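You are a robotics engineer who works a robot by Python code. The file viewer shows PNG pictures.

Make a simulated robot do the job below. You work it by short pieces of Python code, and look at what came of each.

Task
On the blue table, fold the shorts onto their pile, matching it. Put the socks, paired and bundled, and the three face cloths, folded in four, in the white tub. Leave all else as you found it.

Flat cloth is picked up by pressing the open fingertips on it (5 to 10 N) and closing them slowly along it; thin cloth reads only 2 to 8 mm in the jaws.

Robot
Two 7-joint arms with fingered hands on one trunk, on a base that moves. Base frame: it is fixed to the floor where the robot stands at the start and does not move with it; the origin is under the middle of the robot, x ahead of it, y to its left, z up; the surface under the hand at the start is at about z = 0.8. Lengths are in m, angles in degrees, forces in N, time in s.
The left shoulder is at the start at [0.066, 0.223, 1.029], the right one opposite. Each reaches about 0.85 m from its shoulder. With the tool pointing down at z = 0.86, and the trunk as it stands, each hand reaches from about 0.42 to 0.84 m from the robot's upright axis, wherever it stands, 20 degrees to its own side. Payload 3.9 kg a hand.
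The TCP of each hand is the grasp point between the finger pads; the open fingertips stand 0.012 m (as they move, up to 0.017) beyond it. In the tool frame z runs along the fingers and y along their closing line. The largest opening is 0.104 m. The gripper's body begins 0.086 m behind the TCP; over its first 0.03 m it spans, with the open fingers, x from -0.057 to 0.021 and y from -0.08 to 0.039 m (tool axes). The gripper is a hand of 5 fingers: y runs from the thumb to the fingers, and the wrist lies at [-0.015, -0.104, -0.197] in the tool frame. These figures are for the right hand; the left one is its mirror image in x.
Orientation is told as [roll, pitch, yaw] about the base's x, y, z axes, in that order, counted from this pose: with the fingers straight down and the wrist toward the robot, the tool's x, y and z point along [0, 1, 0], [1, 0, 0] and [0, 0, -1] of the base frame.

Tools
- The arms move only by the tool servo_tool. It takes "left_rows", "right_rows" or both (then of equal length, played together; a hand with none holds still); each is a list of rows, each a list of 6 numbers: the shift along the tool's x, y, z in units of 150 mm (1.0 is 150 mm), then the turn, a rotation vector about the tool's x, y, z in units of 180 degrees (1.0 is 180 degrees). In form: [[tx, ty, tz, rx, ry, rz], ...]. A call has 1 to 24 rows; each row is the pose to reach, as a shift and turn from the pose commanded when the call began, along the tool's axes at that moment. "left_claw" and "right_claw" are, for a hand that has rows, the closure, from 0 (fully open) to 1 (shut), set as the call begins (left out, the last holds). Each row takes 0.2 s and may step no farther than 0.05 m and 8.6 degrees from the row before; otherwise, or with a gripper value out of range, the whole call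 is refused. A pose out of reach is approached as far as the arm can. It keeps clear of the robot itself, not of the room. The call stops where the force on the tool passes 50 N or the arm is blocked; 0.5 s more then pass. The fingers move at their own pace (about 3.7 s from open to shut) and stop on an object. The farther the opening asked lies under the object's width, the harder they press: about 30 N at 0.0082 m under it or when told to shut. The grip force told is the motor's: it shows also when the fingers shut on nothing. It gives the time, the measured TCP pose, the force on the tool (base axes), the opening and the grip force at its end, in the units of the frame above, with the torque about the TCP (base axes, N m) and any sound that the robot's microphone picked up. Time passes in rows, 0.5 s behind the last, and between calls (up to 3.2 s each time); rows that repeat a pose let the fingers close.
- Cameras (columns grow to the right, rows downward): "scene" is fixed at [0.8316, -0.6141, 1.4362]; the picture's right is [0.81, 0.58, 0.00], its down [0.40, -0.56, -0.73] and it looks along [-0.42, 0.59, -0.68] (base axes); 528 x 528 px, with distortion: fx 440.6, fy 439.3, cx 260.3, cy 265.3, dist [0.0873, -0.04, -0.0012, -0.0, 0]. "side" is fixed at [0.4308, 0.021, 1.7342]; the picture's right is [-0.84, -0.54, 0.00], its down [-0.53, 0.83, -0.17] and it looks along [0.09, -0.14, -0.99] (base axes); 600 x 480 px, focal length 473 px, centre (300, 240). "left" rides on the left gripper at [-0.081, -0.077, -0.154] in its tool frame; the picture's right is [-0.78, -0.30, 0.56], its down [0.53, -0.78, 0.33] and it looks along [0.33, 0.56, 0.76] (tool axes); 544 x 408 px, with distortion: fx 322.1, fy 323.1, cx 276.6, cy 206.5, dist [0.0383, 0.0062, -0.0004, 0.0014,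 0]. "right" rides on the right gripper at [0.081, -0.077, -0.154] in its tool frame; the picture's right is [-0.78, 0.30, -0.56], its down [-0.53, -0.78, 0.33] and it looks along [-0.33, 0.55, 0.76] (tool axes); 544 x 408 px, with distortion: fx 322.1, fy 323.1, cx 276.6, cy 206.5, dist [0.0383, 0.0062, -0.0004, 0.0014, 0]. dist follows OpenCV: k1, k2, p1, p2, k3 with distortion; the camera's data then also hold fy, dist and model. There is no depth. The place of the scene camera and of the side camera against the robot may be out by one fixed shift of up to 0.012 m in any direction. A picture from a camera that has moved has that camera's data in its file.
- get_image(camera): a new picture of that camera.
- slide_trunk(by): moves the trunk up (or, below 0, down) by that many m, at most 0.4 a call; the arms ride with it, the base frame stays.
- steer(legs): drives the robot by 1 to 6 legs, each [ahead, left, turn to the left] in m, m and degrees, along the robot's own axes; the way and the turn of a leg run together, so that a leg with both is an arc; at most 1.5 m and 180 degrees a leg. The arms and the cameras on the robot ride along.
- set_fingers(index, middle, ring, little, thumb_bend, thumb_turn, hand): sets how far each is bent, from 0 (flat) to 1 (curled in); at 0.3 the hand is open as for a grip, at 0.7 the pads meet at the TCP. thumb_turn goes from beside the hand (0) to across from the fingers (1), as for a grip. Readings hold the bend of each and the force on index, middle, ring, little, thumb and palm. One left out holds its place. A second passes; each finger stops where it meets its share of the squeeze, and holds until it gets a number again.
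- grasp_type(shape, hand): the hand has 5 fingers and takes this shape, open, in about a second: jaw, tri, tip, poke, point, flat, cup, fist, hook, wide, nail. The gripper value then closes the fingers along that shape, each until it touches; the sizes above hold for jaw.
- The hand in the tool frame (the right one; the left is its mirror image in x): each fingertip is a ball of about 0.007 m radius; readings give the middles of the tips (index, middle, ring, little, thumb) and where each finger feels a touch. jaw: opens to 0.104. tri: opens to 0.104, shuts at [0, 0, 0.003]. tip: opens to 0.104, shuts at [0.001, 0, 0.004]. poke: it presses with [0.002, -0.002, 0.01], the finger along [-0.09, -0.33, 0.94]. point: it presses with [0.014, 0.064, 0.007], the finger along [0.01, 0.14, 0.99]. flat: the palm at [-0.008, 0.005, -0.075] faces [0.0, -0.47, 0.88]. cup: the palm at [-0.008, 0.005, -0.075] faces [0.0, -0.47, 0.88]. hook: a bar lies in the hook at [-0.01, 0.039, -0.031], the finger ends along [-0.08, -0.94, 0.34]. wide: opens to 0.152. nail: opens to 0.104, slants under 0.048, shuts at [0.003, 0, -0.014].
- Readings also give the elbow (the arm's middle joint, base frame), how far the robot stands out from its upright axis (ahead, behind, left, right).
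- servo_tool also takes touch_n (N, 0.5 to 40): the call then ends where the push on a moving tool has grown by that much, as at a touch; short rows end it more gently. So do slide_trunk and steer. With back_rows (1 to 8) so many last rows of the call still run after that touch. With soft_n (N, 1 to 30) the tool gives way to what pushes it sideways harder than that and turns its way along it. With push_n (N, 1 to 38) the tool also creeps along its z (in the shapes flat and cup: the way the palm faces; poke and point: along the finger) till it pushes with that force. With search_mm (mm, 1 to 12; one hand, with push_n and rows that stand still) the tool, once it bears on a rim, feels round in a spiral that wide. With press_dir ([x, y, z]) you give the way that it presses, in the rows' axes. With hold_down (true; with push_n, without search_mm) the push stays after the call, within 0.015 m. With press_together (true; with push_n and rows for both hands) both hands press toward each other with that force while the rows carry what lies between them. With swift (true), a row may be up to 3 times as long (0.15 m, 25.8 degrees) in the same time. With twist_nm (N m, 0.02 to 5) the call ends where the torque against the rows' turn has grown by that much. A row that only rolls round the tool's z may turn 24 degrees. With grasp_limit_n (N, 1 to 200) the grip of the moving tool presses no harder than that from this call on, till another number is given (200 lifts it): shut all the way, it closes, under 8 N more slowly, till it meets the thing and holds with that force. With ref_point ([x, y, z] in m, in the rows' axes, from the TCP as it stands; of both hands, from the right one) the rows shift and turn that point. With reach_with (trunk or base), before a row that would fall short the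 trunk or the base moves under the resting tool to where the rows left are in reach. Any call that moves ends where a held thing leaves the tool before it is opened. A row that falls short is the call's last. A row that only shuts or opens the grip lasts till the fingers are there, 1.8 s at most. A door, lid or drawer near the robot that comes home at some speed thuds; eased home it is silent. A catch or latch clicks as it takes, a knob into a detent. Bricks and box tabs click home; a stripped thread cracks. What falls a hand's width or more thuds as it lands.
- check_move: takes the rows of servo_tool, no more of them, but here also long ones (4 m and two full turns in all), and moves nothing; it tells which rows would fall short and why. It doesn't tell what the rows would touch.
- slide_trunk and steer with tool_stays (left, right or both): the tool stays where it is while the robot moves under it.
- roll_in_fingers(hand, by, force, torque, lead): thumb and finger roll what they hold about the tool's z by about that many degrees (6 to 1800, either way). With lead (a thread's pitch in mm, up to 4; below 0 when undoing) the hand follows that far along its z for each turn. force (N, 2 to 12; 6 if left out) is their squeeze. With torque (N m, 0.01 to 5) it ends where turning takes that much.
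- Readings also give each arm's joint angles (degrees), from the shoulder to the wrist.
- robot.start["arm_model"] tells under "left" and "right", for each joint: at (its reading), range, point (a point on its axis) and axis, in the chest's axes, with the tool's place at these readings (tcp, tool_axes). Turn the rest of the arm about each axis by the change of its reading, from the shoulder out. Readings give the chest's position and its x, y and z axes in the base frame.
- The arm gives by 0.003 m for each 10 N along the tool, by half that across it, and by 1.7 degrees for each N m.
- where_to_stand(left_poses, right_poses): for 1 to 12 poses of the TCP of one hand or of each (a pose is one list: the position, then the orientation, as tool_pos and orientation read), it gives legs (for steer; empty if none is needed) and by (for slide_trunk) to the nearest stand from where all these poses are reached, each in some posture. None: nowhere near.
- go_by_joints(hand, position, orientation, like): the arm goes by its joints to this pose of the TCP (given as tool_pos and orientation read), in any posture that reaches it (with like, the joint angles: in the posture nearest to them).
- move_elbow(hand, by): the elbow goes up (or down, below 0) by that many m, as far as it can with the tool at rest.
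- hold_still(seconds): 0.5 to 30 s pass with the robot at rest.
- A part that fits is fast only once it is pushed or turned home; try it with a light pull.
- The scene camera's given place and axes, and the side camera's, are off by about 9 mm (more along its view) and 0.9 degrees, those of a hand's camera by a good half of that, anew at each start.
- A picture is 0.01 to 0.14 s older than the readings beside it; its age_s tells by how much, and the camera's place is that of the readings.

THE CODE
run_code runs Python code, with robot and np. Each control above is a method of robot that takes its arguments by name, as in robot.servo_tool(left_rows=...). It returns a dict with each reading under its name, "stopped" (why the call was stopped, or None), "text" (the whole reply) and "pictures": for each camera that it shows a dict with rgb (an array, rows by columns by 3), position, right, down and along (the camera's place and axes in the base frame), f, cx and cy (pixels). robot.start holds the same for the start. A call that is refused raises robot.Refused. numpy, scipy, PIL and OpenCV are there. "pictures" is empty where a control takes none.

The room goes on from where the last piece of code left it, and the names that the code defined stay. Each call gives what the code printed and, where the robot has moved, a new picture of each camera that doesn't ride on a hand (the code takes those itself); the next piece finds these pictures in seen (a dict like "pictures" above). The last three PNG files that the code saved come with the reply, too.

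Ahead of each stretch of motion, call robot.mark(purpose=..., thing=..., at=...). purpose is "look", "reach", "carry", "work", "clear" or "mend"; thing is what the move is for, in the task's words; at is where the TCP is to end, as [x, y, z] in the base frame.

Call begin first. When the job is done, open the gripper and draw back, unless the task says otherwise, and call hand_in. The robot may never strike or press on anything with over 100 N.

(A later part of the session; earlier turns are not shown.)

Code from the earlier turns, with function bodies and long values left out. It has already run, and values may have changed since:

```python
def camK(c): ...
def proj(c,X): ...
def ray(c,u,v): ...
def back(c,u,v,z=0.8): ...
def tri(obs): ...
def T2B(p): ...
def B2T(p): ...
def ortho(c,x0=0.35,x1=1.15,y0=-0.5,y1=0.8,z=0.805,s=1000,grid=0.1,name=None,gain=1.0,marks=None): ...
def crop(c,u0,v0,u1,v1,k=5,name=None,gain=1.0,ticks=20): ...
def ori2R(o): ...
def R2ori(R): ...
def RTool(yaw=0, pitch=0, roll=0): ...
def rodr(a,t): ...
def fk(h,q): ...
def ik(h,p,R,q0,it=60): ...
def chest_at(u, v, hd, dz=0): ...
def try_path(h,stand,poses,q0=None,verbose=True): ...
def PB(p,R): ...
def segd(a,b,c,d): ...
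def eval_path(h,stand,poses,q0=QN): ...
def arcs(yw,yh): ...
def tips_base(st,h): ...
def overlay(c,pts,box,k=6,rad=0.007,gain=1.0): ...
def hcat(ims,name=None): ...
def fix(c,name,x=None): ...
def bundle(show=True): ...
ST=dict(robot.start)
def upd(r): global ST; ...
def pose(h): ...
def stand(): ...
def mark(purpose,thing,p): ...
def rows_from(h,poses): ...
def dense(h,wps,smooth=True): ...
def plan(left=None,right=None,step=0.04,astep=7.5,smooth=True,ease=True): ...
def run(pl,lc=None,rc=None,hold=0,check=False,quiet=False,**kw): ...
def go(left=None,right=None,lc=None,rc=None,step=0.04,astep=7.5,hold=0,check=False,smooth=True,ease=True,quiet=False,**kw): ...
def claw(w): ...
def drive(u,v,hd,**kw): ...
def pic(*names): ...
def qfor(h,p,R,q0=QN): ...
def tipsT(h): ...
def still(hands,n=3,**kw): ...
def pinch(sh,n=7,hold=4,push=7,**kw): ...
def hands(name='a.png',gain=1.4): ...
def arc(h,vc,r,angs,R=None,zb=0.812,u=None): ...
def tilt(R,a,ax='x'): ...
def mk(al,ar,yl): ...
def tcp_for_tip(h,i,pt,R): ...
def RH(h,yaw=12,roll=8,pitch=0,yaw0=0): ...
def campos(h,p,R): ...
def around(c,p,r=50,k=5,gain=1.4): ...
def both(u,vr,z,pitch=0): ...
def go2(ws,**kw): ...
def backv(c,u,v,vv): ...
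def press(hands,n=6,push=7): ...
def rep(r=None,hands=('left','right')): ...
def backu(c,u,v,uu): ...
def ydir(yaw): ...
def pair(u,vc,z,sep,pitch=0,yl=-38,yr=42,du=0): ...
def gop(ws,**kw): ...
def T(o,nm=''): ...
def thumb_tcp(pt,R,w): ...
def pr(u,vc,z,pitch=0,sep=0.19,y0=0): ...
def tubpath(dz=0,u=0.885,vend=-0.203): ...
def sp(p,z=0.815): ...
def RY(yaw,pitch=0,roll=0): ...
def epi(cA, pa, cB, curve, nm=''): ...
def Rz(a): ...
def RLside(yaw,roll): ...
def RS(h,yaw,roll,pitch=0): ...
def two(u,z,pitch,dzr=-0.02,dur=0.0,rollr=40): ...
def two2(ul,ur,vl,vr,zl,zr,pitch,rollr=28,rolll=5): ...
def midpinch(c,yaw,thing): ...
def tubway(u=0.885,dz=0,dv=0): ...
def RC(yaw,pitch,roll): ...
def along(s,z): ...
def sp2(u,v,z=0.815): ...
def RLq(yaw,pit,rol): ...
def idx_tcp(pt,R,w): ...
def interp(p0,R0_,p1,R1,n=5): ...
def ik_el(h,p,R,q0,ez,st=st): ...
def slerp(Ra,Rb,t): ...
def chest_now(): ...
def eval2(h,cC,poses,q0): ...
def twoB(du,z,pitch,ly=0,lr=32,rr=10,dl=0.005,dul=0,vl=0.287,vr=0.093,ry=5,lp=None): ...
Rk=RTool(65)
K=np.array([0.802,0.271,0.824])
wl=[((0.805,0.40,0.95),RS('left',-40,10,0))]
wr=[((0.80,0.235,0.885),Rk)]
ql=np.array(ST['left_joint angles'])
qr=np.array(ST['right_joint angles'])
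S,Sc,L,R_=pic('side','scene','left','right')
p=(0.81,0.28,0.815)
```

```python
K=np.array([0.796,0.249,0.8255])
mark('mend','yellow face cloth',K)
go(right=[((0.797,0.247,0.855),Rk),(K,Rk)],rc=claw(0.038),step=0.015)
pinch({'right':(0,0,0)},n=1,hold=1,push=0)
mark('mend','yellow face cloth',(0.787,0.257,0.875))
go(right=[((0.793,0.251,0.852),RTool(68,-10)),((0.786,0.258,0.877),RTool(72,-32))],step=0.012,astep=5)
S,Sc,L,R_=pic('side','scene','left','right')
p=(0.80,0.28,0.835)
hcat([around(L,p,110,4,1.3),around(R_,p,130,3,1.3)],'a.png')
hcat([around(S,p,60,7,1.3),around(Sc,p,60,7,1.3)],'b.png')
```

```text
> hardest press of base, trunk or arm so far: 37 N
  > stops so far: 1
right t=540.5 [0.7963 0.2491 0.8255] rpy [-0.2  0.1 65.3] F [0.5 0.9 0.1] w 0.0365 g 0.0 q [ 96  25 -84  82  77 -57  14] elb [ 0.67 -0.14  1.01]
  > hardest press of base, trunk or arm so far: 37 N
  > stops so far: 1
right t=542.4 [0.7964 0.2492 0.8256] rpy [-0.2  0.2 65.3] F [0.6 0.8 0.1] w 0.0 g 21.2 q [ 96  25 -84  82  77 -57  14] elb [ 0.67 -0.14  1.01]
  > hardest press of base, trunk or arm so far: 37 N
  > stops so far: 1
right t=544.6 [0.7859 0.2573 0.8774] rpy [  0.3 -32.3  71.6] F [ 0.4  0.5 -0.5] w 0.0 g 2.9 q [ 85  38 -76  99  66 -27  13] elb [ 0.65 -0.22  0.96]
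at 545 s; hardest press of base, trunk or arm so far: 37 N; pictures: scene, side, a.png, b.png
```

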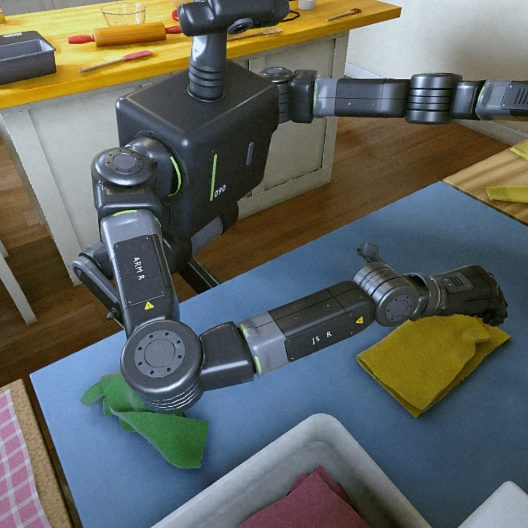

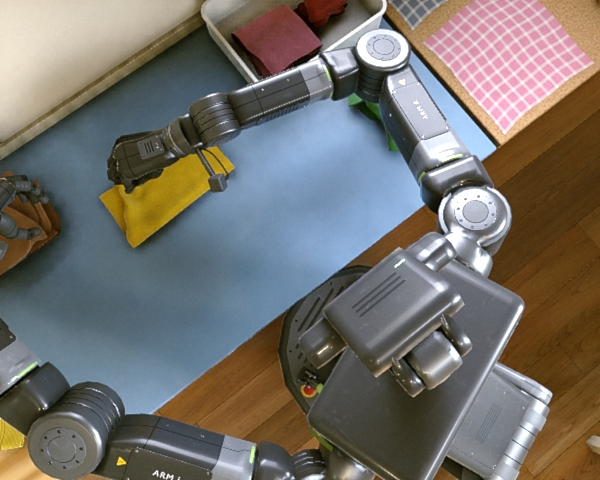

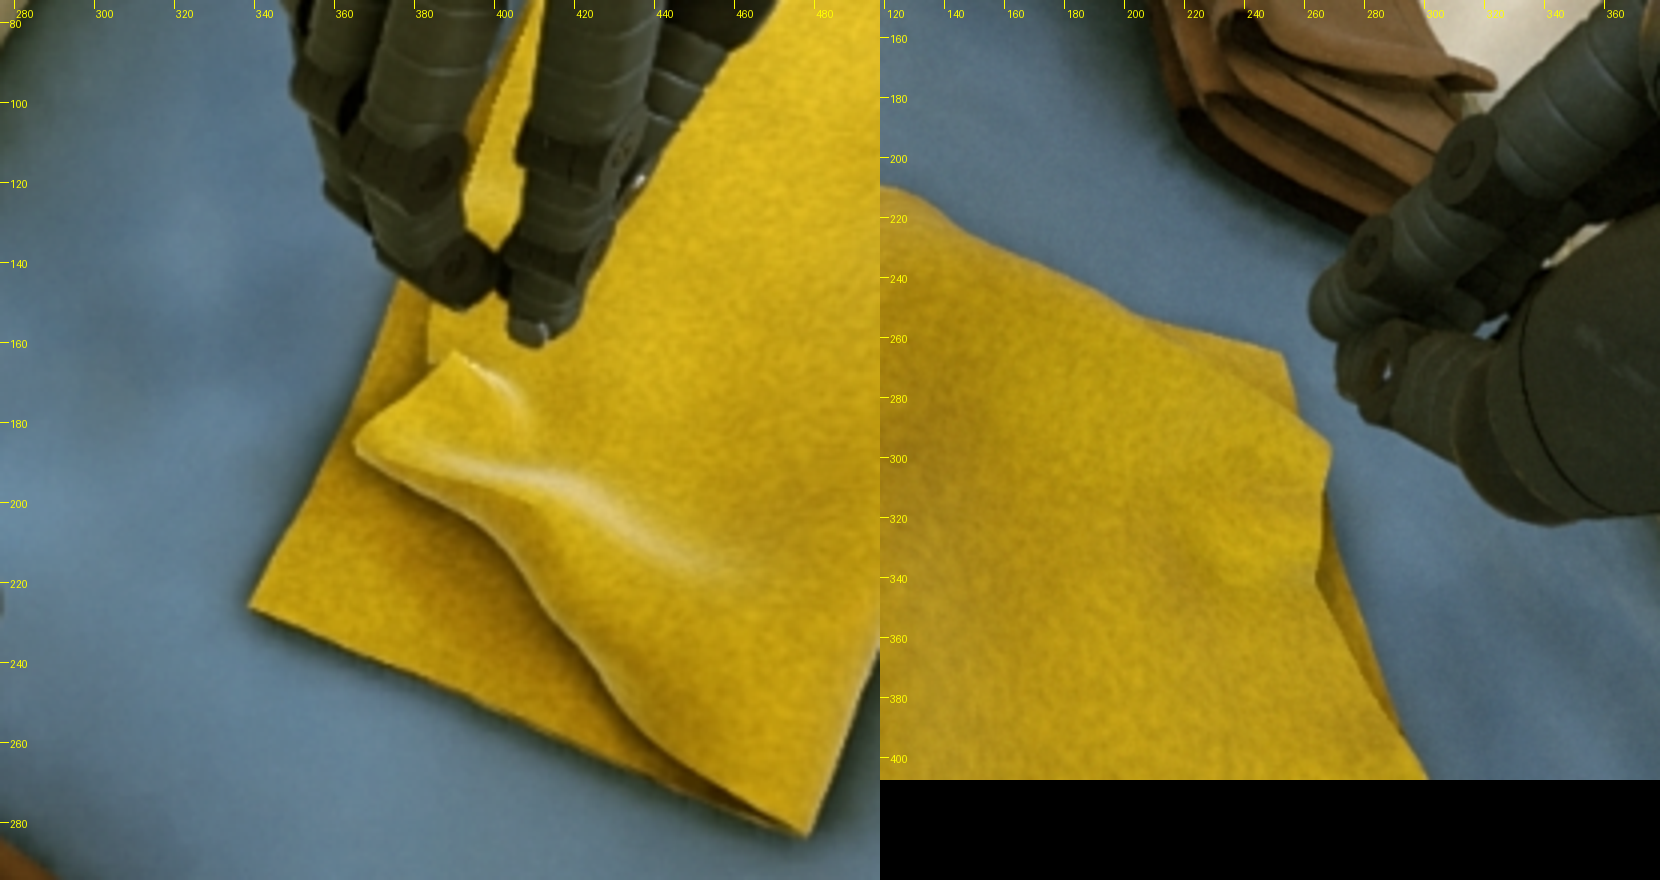

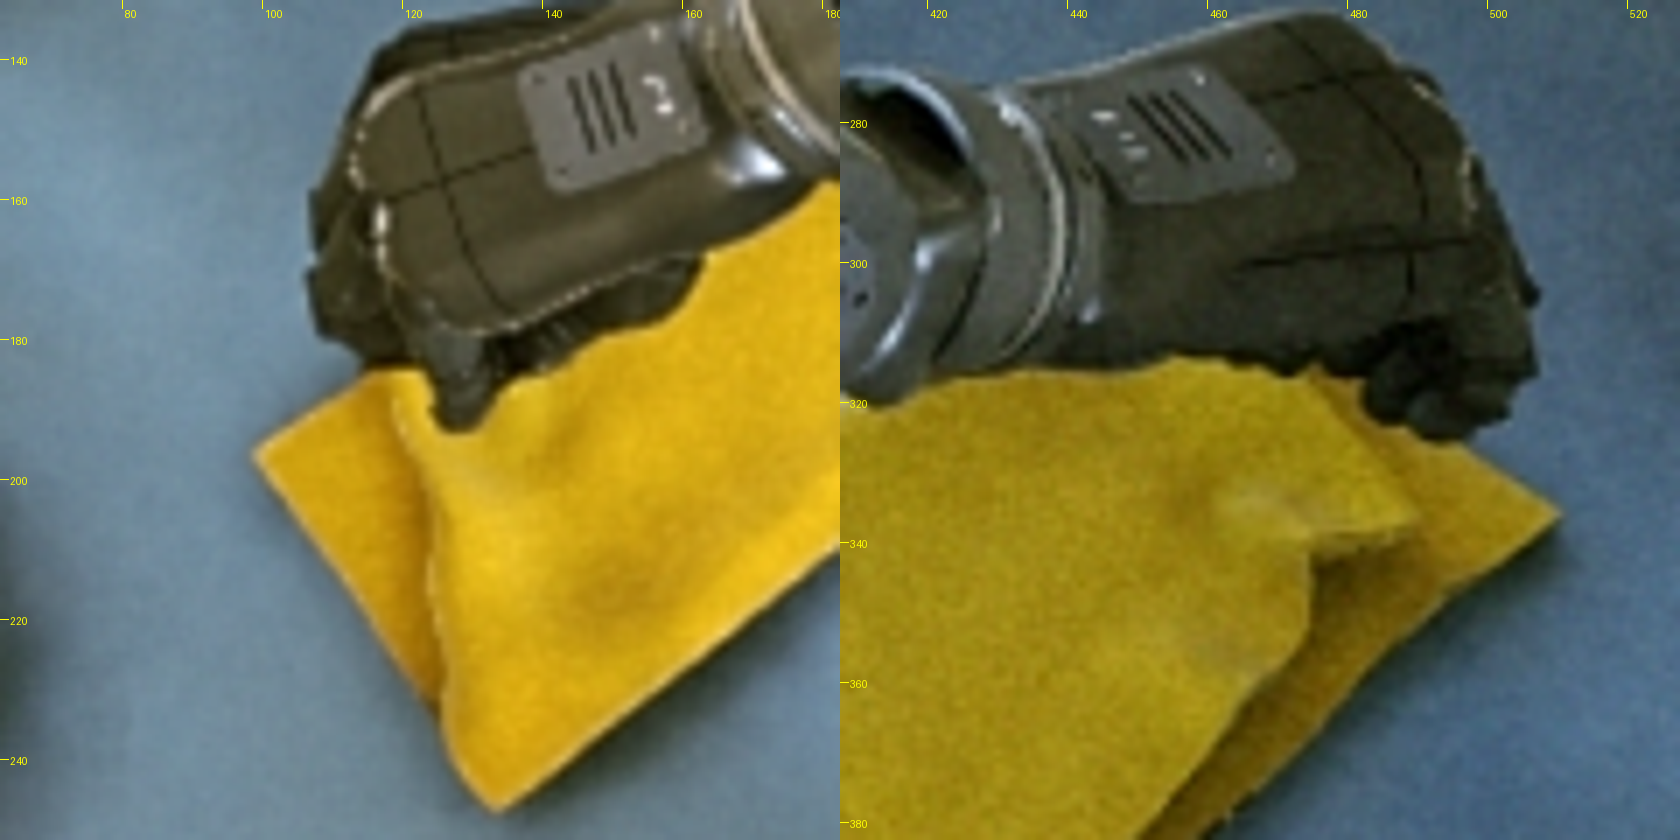

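```python
Scs=[pic('scene') for i in range(6)]
Sm=dict(Scs[0]);Sm['rgb']=np.mean([c['rgb'].astype(float) for c in Scs],0)
hcat([crop(Sm,440,315,520,395,12,gain=2.0,ticks=10)],'a.png')
T([(L,365,186),(Sc,490,336.5),(R_,269,297)],'fold tip')
T([(L,390,162.5),(Sc,474,339.5)],'kink top')
T([(L,384,165),(Sc,474.5,352)],'kink base?')
T([(L,338.5,226),(Sc,510.5,336),(R_,252,265),(S,99,196.5)],'bottom corner')
```

```text
fold tip [0.824 0.28  0.824] [[0.5, -1.7], [1.2, 0.3], [-2.8, -0.7]]
kink top [0.812 0.251 0.825] [[-0.4, 0.0], [-0.2, -0.1]]
kink base? [0.823 0.245 0.806] [[-0.4, 0.0], [-0.3, -0.1]]
bottom corner [0.837 0.326 0.807] [[-0.1, 0.3], [0.6, -0.6], [-0.5, 1.1], [0.3, -0.2]]
at 545 s; hardest press of base, trunk or arm so far: 37 N; pictures: a.png
```

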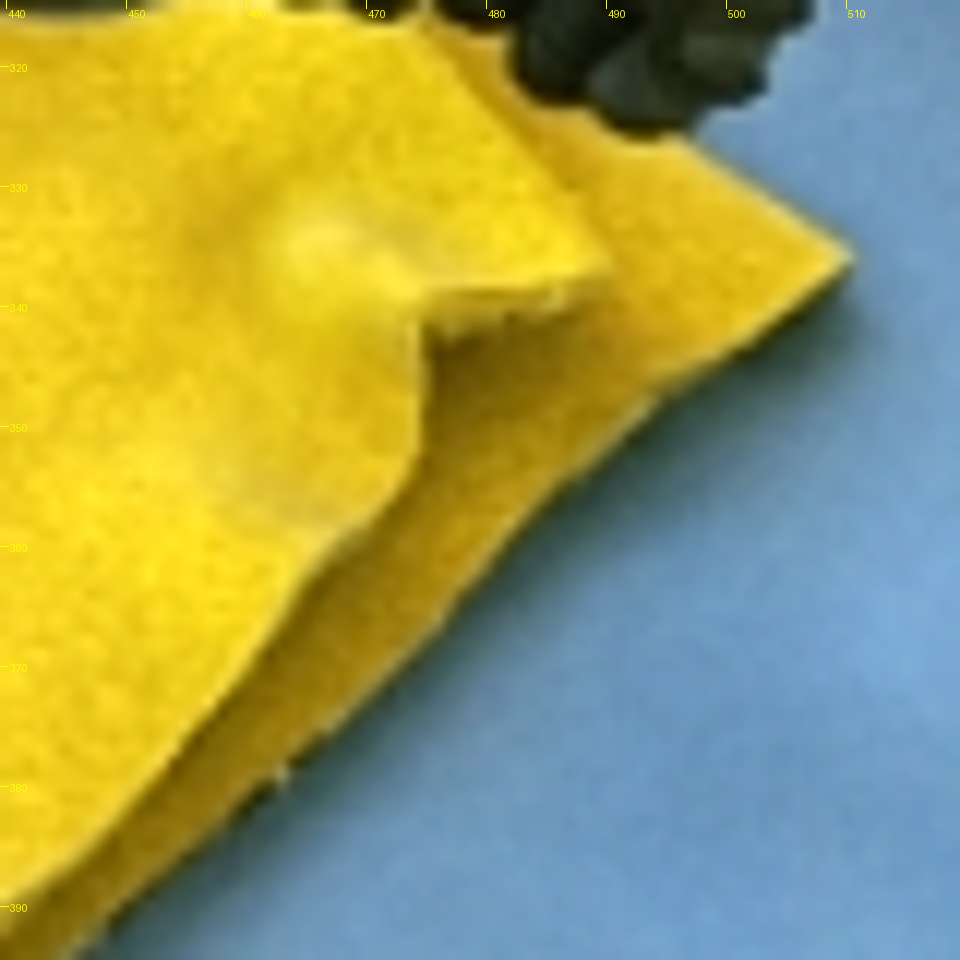

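```python
S,Sc,L,R_=pic('side','scene','left','right')
def avg(n,k=6):
    cs=[pic(n) for i in range(k)];m=dict(cs[0]);m['rgb']=np.mean([c['rgb'].astype(float) for c in cs],0);return m
Lm,Rm_,Scm=avg('left'),avg('right'),avg('scene')
hcat([crop(Lm,340,0,480,200,5,gain=1.5,ticks=10),crop(Rm_,220,250,340,408,6,gain=1.6,ticks=10)],'a.png')
crop(Scm,350,310,520,425,10,name='b.png',gain=1.9,ticks=10)
```

```text
at 545 s; hardest press of base, trunk or arm so far: 37 N; pictures: a.png, b.png
```

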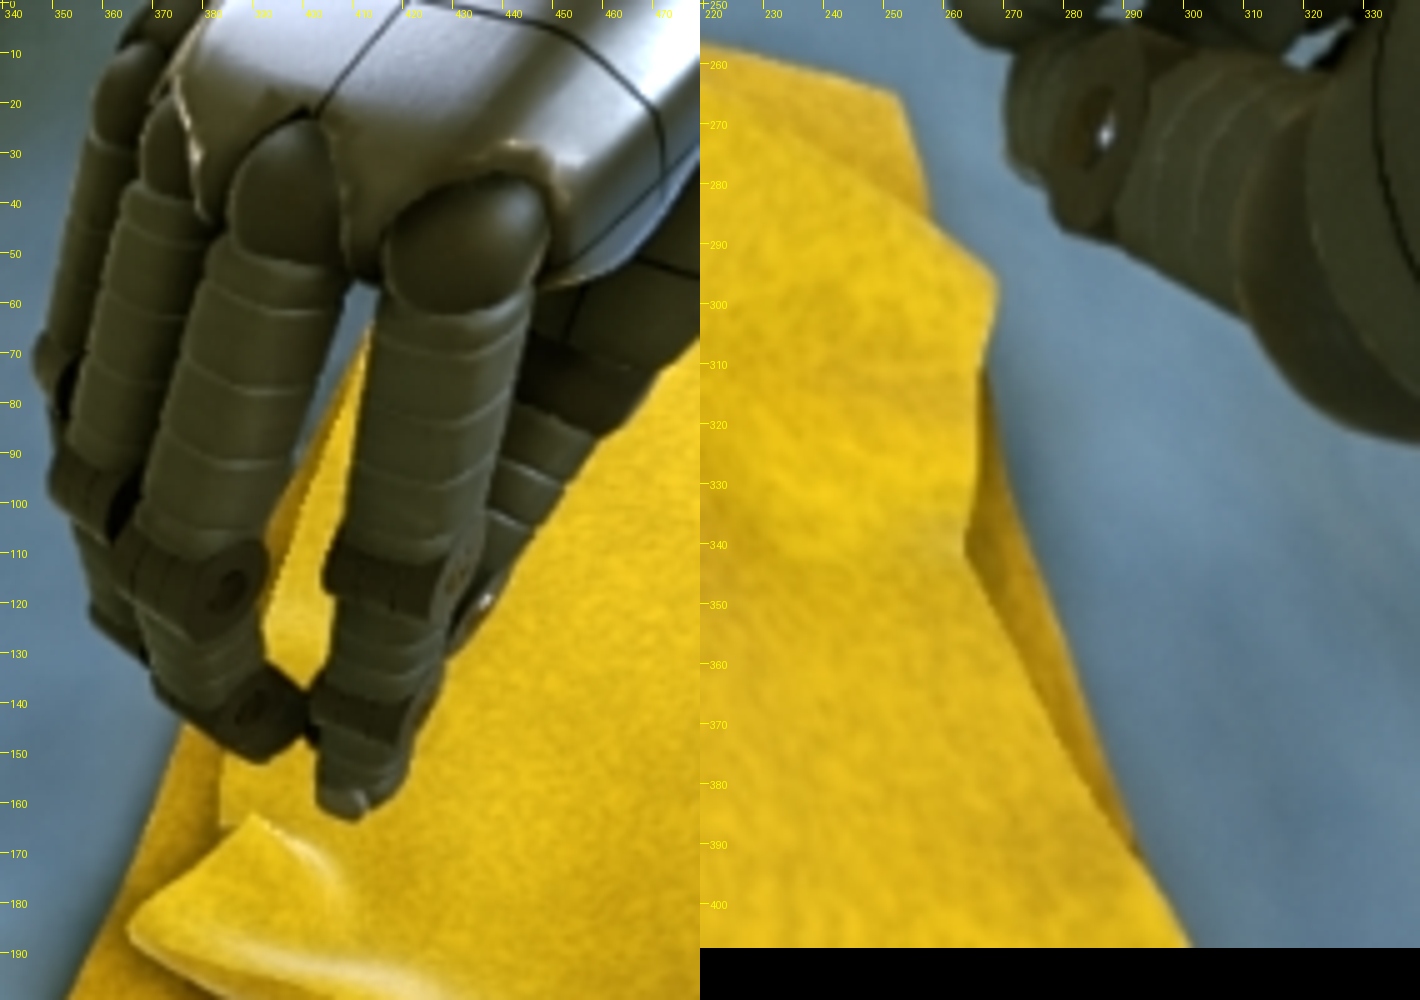

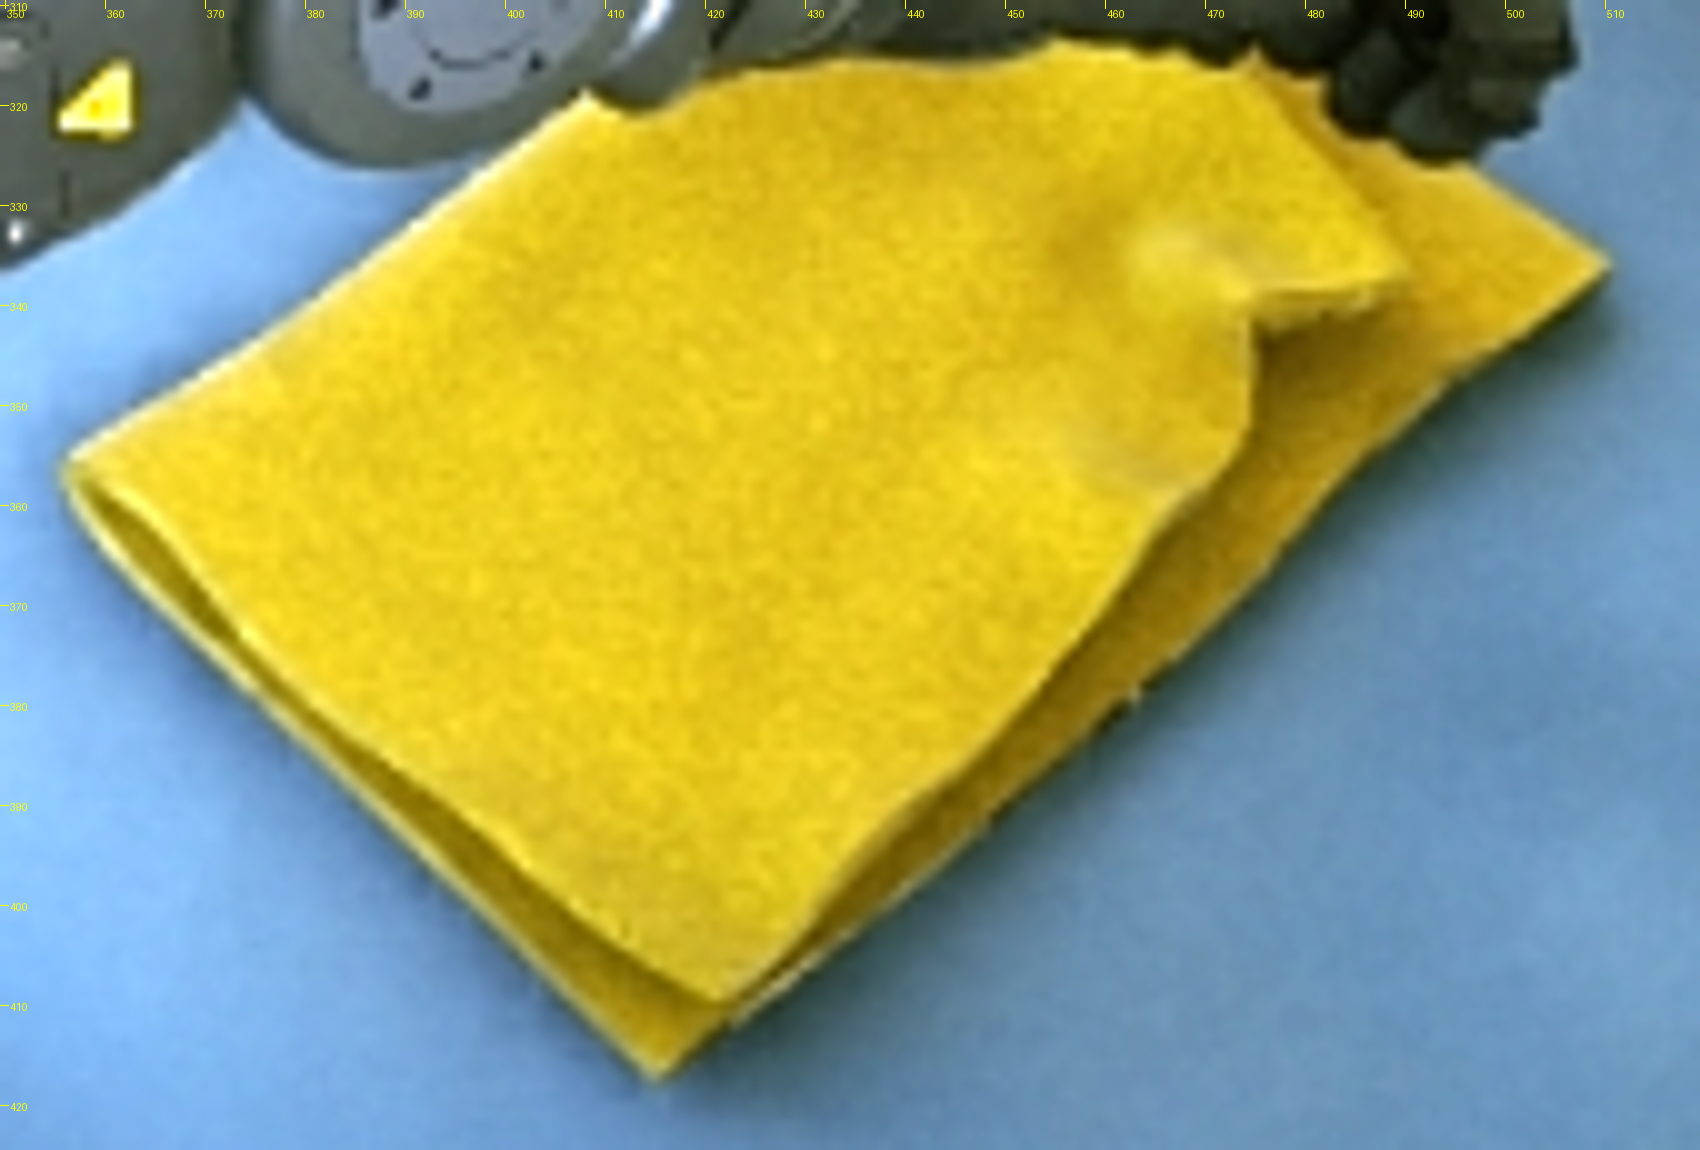

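```python
edSc=[(474,340),(474.5,352),(470,358),(465,362),(459,371),(450,381),(445,386),(437,392),(430,401),(422,409)]
for px in [(383.5,164),(384,152),(393,121),(397.5,107),(405.5,85),(412,68)]:
    epi(Lm,px,Scm,edSc,'L %s'%(px,))
for px in [(264,341),(275,361),(284,377),(293,392),(301,407)]:
    epi(Rm_,px,Scm,edSc,'R %s'%(px,))
botSc=[(510.5,336),(495,347),(484,356),(476,367),(463,379),(448,392),(430,406),(415,417)]
for px in [(352,200),(365,173),(376,146),(394,105),(405,80)]:
    epi(Lm,px,Scm,botSc,'Lbot %s'%(px,))
for px in [(256,280),(270,323),(280,355),(291,387)]:
    epi(Rm_,px,Scm,botSc,'Rbot %s'%(px,))
```

```text
L (383.5, 164) [0.823 0.244 0.806] err 0.0 [474.  352.6]
L (384, 152) [0.824 0.238 0.82 ] err 0.0 [474.4 349.6]
L (393, 121) [0.832 0.197 0.816] err 0.0 [462.3 366.1]
L (397.5, 107) [0.835 0.177 0.814] err 0.0 [455.8 374.5]
L (405.5, 85) [0.839 0.147 0.814] err 0.0 [445.2 385.8]
L (412, 68) [0.839 0.126 0.818] err 0.0 [437.8 391.4]
R (264, 341) [0.817 0.248 0.817] err 0.2 [474.2 344.8]
R (275, 361) [0.825 0.238 0.814] err 0.0 [474.3 352.3]
R (284, 377) [0.827 0.228 0.816] err 0.1 [471.8 355.6]
R (293, 392) [0.829 0.218 0.817] err 0.1 [469.5 358.4]
R (301, 407) [0.83  0.209 0.819] err 0.1 [466.8 360.6]
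Lbot (352, 200) [0.837 0.294 0.807] err 0.1 [499.6 343.7]
Lbot (365, 173) [0.837 0.26  0.808] err 0.2 [487.8 352.8]
Lbot (376, 146) [0.842 0.223 0.803] err 0.2 [475.4 367.6]
Lbot (394, 105) [0.845 0.166 0.803] err 0.0 [454.8 386.2]
Lbot (405, 80) [0.846 0.132 0.805] err 0.0 [441.7 396.9]
Rbot (256, 280) [0.837 0.311 0.807] err 0.0 [505.8 339.3]
Rbot (270, 323) [0.837 0.27  0.809] err 0.7 [491.7 349.7]
Rbot (280, 355) [0.838 0.246 0.808] err 0.4 [483.2 357.1]
Rbot (291, 387) [0.842 0.227 0.806] err 0.6 [477.2 365.4]
at 545 s; hardest press of base, trunk or arm so far: 37 N; pictures: none, as the robot has not moved
```

```python
Sm=avg('side')
hcat([crop(Lm,330,150,490,295,6,gain=1.5,ticks=10),crop(Sm,90,170,160,255,10,gain=1.25,ticks=10)],'a.png')
noseS=[(118.5,186),(120,192),(122.5,199),(124,210),(125,225),(126,236),(133,247)]
for px in [(367,188),(380,197),(395,204),(403,212),(412,228),(425,243),(437,258)]:
    epi(Lm,px,Sm,noseS,'nose %s'%(px,))
```

```text
nose (367, 188) [0.822 0.283 0.822] err 0.1 [118.8 187.2]
nose (380, 197) [0.806 0.288 0.822] err 0.0 [121.  194.8]
nose (395, 204) [0.788 0.293 0.828] err 0.0 [123.  202.3]
nose (403, 212) [0.779 0.297 0.827] err 0.4 [123.6 207.2]
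nose (412, 228) [0.768 0.307 0.819] err 0.5 [124.4 215.2]
nose (425, 243) [0.754 0.316 0.818] err 0.6 [125.  224.2]
nose (437, 258) [0.741 0.324 0.815] err 0.3 [125.6 231.6]
at 545 s; hardest press of base, trunk or arm so far: 37 N; pictures: a.png
```

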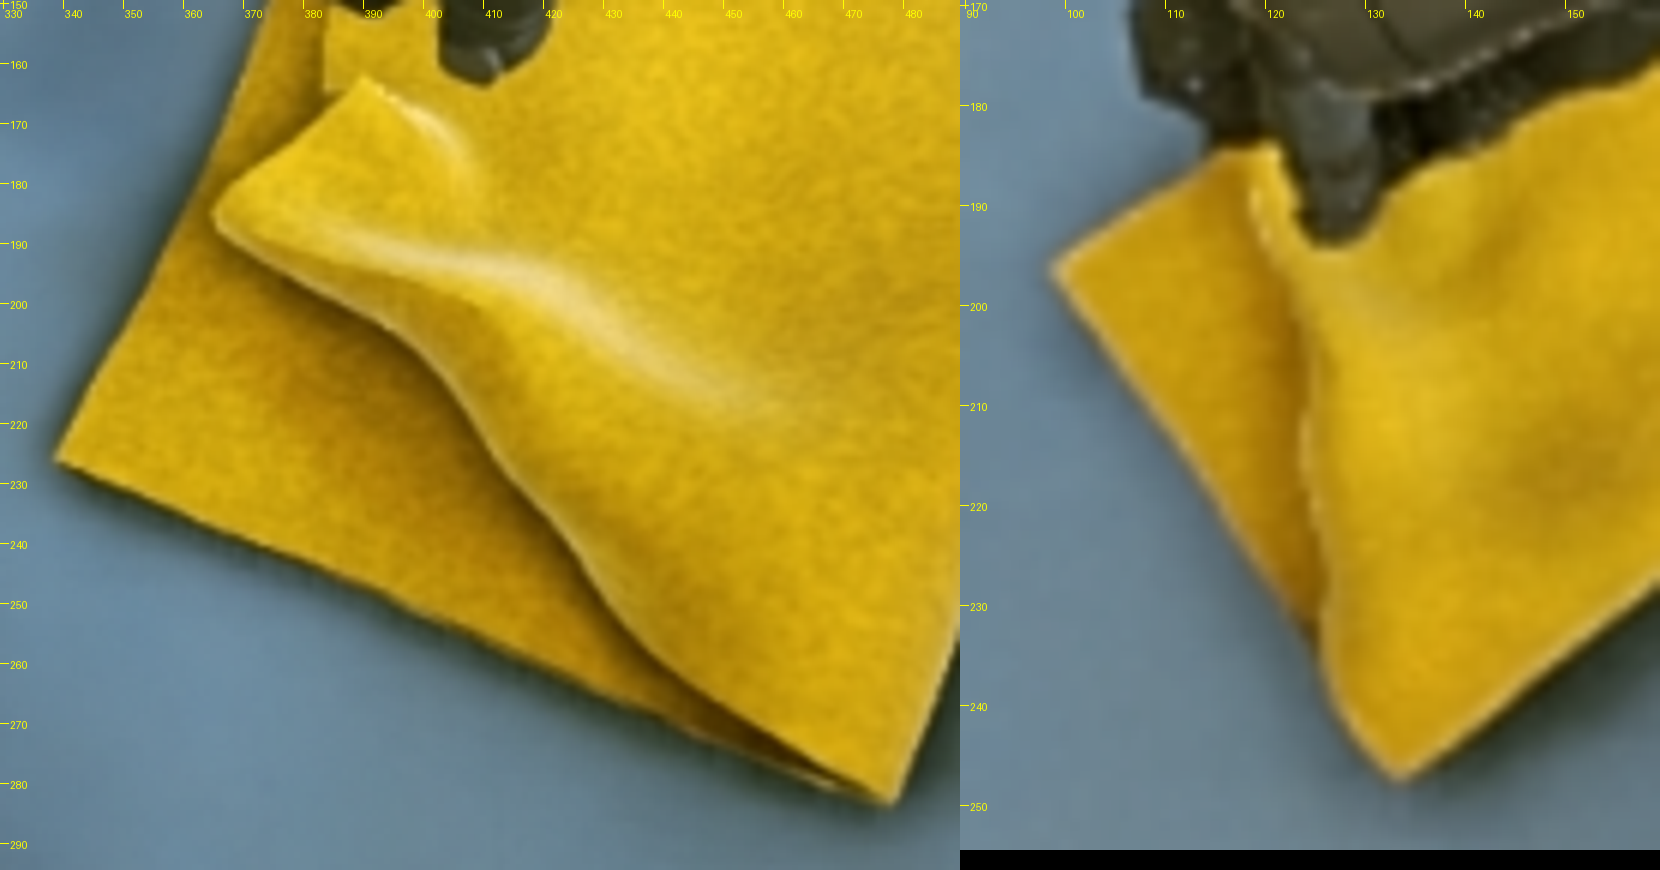

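```python
Rp=RTool(72,-12);Rd=RS('left',-85,0,8)
Pp=np.array([0.785,0.165,0.823]);Pd=np.array([0.795,0.2855,0.829])
wl=[((0.797,0.30,0.875),Rd),(Pd,Rd)];wr=[((0.785,0.185,0.865),Rp),(Pp,Rp)]
ql=np.array(ST['left_joint angles']);qr=np.array(ST['right_joint angles'])
ml=eval2('left',chest_now(),[pose('left')]+wl+[(Pd+[0.011,0.042,-0.012],Rd)],ql);mr=eval2('right',chest_now(),[pose('right')]+wr,qr)
print(ml[0],mr[0],None if ml[2] is None else np.round(ml[2][-1]))
go(left=wl,right=wr,check=True)
```

```text
-1.6014674384227128 44.378959543260436 [ 97.  -1. -67.  18.  96. -91. -86.]
every row is in reach
left fingertips at the last pose, as now bent (base frame): [[0.832, -0.023, 0.821], [0.849, -0.027, 0.821], [0.865, -0.033, 0.824], [0.877, -0.039, 0.837], [0.852, 0.028, 0.83]]
right fingertips at the last pose, as now bent (base frame): [[0.791, -0.101, 0.819], [0.806, -0.113, 0.819], [0.819, -0.124, 0.822], [0.831, -0.133, 0.836], [0.794, -0.114, 0.82]]
at 545 s; hardest press of base, trunk or arm so far: 37 N; pictures: scene, side
```

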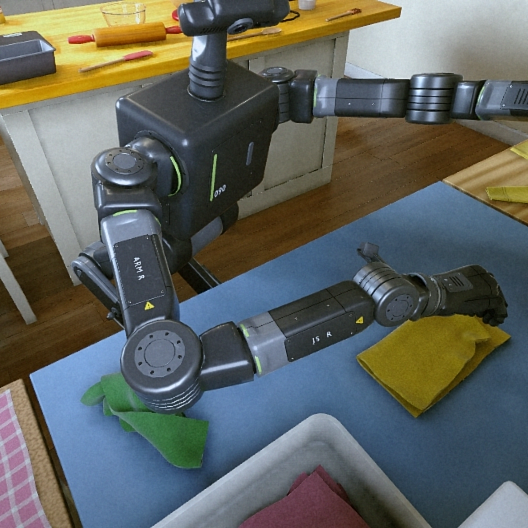

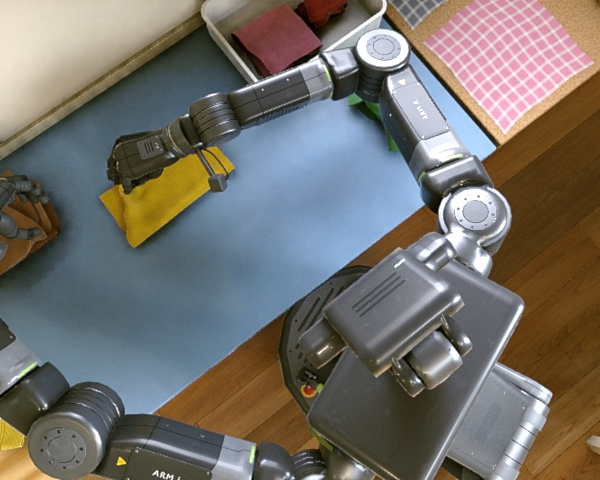

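```python
Rd=RS('left',-60,0,8)
Pd=np.array([0.792,0.2915,0.828])
wl=[((0.795,0.305,0.875),Rd),(Pd,Rd)]
ml=eval2('left',chest_now(),[pose('left')]+wl+[(Pd+[0.011,0.042,-0.012],Rd)],ql);print(ml[0],np.round(ml[2][-1]))
if ml[0]>5:
    mark('mend','yellow face cloth',Pd)
    wl=[((0.80,0.36,0.925),RS('left',-50,5,4))]+wl
    wr=[((0.785,0.20,0.872),RTool(72,-20)),((0.785,0.168,0.85),Rp),(Pp,Rp)]
    go(left=wl,right=wr,lc=claw(0.014),step=0.025)
    print(tipsT('left'))
    r=upd(robot.servo_tool(right_rows=[[0.]*6]*5,push_n=5,hold_down=True));rep(r,['right'])
    S,Sc,L,R_=pic('side','scene','left','right')
    p=(0.80,0.28,0.815)
    hcat([around(L,p,110,4,1.5),around(R_,p,110,4,1.5)],'a.png')
```

```text
17.636808031363422 [ 93.  13. -70.  47.  93. -78. -49.]
  > hardest press of base, trunk or arm so far: 37 N
  > stops so far: 1
left t=548.5 [0.7917 0.2913 0.8277] rpy [ -0.1   8.1 -59.9] F [0.6 0.  1.6] w 0.0122 g 0.0 q [ 98  15 -81  56 101 -72 -41] elb [0.48 0.46 1.02]
right t=548.5 [0.786  0.1655 0.823 ] rpy [  0.1 -12.   72.1] F [ 0.3  0.3 -0.2] w 0.0 g 29.9 q [ 90  46 -81 100  81 -43   1] elb [ 0.65 -0.26  0.99]
[[0.79236045 0.27667757 0.82111421]
 [0.80834672 0.28539463 0.82232752]
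 [0.82293386 0.29174848 0.82587913]
 [0.83734623 0.29643595 0.83681537]
 [0.78396825 0.3049199  0.82709764]]
  > hardest press of base, trunk or arm so far: 37 N
  > stops so far: 1
right t=550.1 [0.7859 0.1668 0.8168] rpy [ -0.1 -12.2  72.1] F [-0.6 -0.3  4.6] w 0.0 g 30.3 q [ 89  45 -81  99  81 -42   1] elb [ 0.65 -0.26  0.98]
at 551 s; hardest press of base, trunk or arm so far: 37 N; pictures: scene, side, a.png
```

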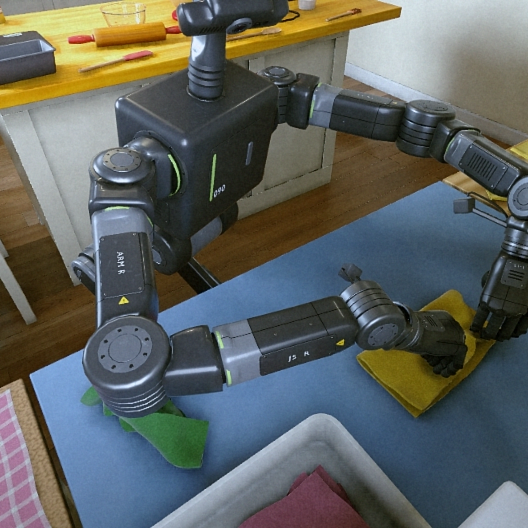

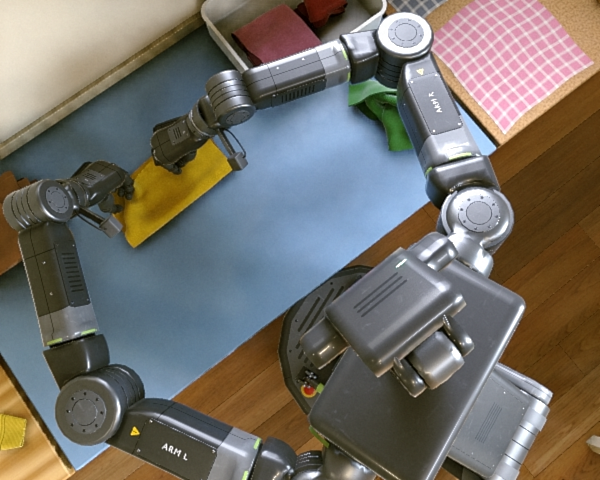

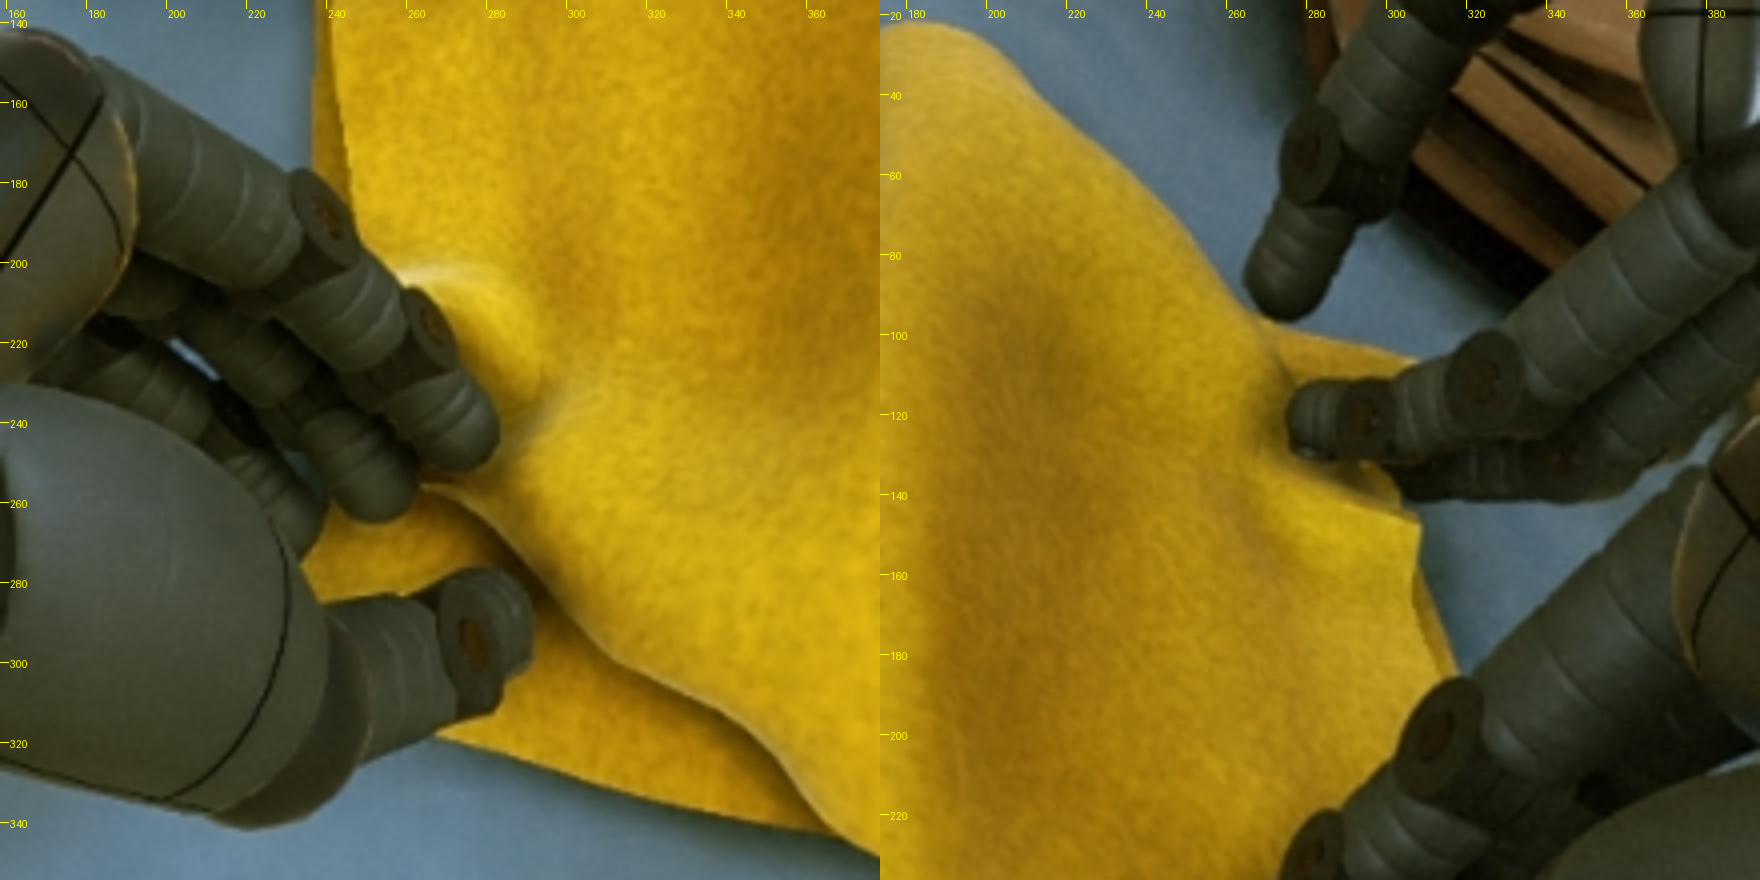

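```python
press(['left'],5,3.5)
p0,R0l=pose('left')
mark('mend','yellow face cloth',p0+[0.010,0.040,0])
go(left=[(p0+np.array([0.010,0.040,0]),R0l)],step=0.006,push_n=3.5)
S,Sc,L,R_=pic('side','scene','left','right')
p=(0.80,0.29,0.815)
hcat([around(L,p,130,3,1.5),around(R_,p,110,4,1.5)],'a.png')
hcat([ortho(S,0.66,0.90,0.03,0.40,z=0.81,s=2300,grid=0.05,gain=1.1),ortho(Sc,0.66,0.90,0.03,0.40,z=0.81,s=2300,grid=0.05,gain=1.3)],'b.png')
```

```text
> hardest press of base, trunk or arm so far: 37 N
  > stops so far: 1
left t=553.3 [0.7916 0.2923 0.8252] rpy [ -0.1   8.  -59.9] F [ 1.  -0.5  2.1] w 0.0114 g 0.2 q [ 97  15 -81  56 101 -72 -41] elb [0.48 0.46 1.01]
  > hardest press of base, trunk or arm so far: 37 N
  > stops so far: 1
left t=555.4 [0.8012 0.3325 0.8233] rpy [ -0.1   8.  -60. ] F [0.2 0.1 0.9] w 0.0118 g 0.1 q [ 97  15 -79  48 102 -75 -49] elb [0.48 0.45 1.01]
at 555 s; hardest press of base, trunk or arm so far: 37 N; pictures: scene, side, a.png, b.png
```

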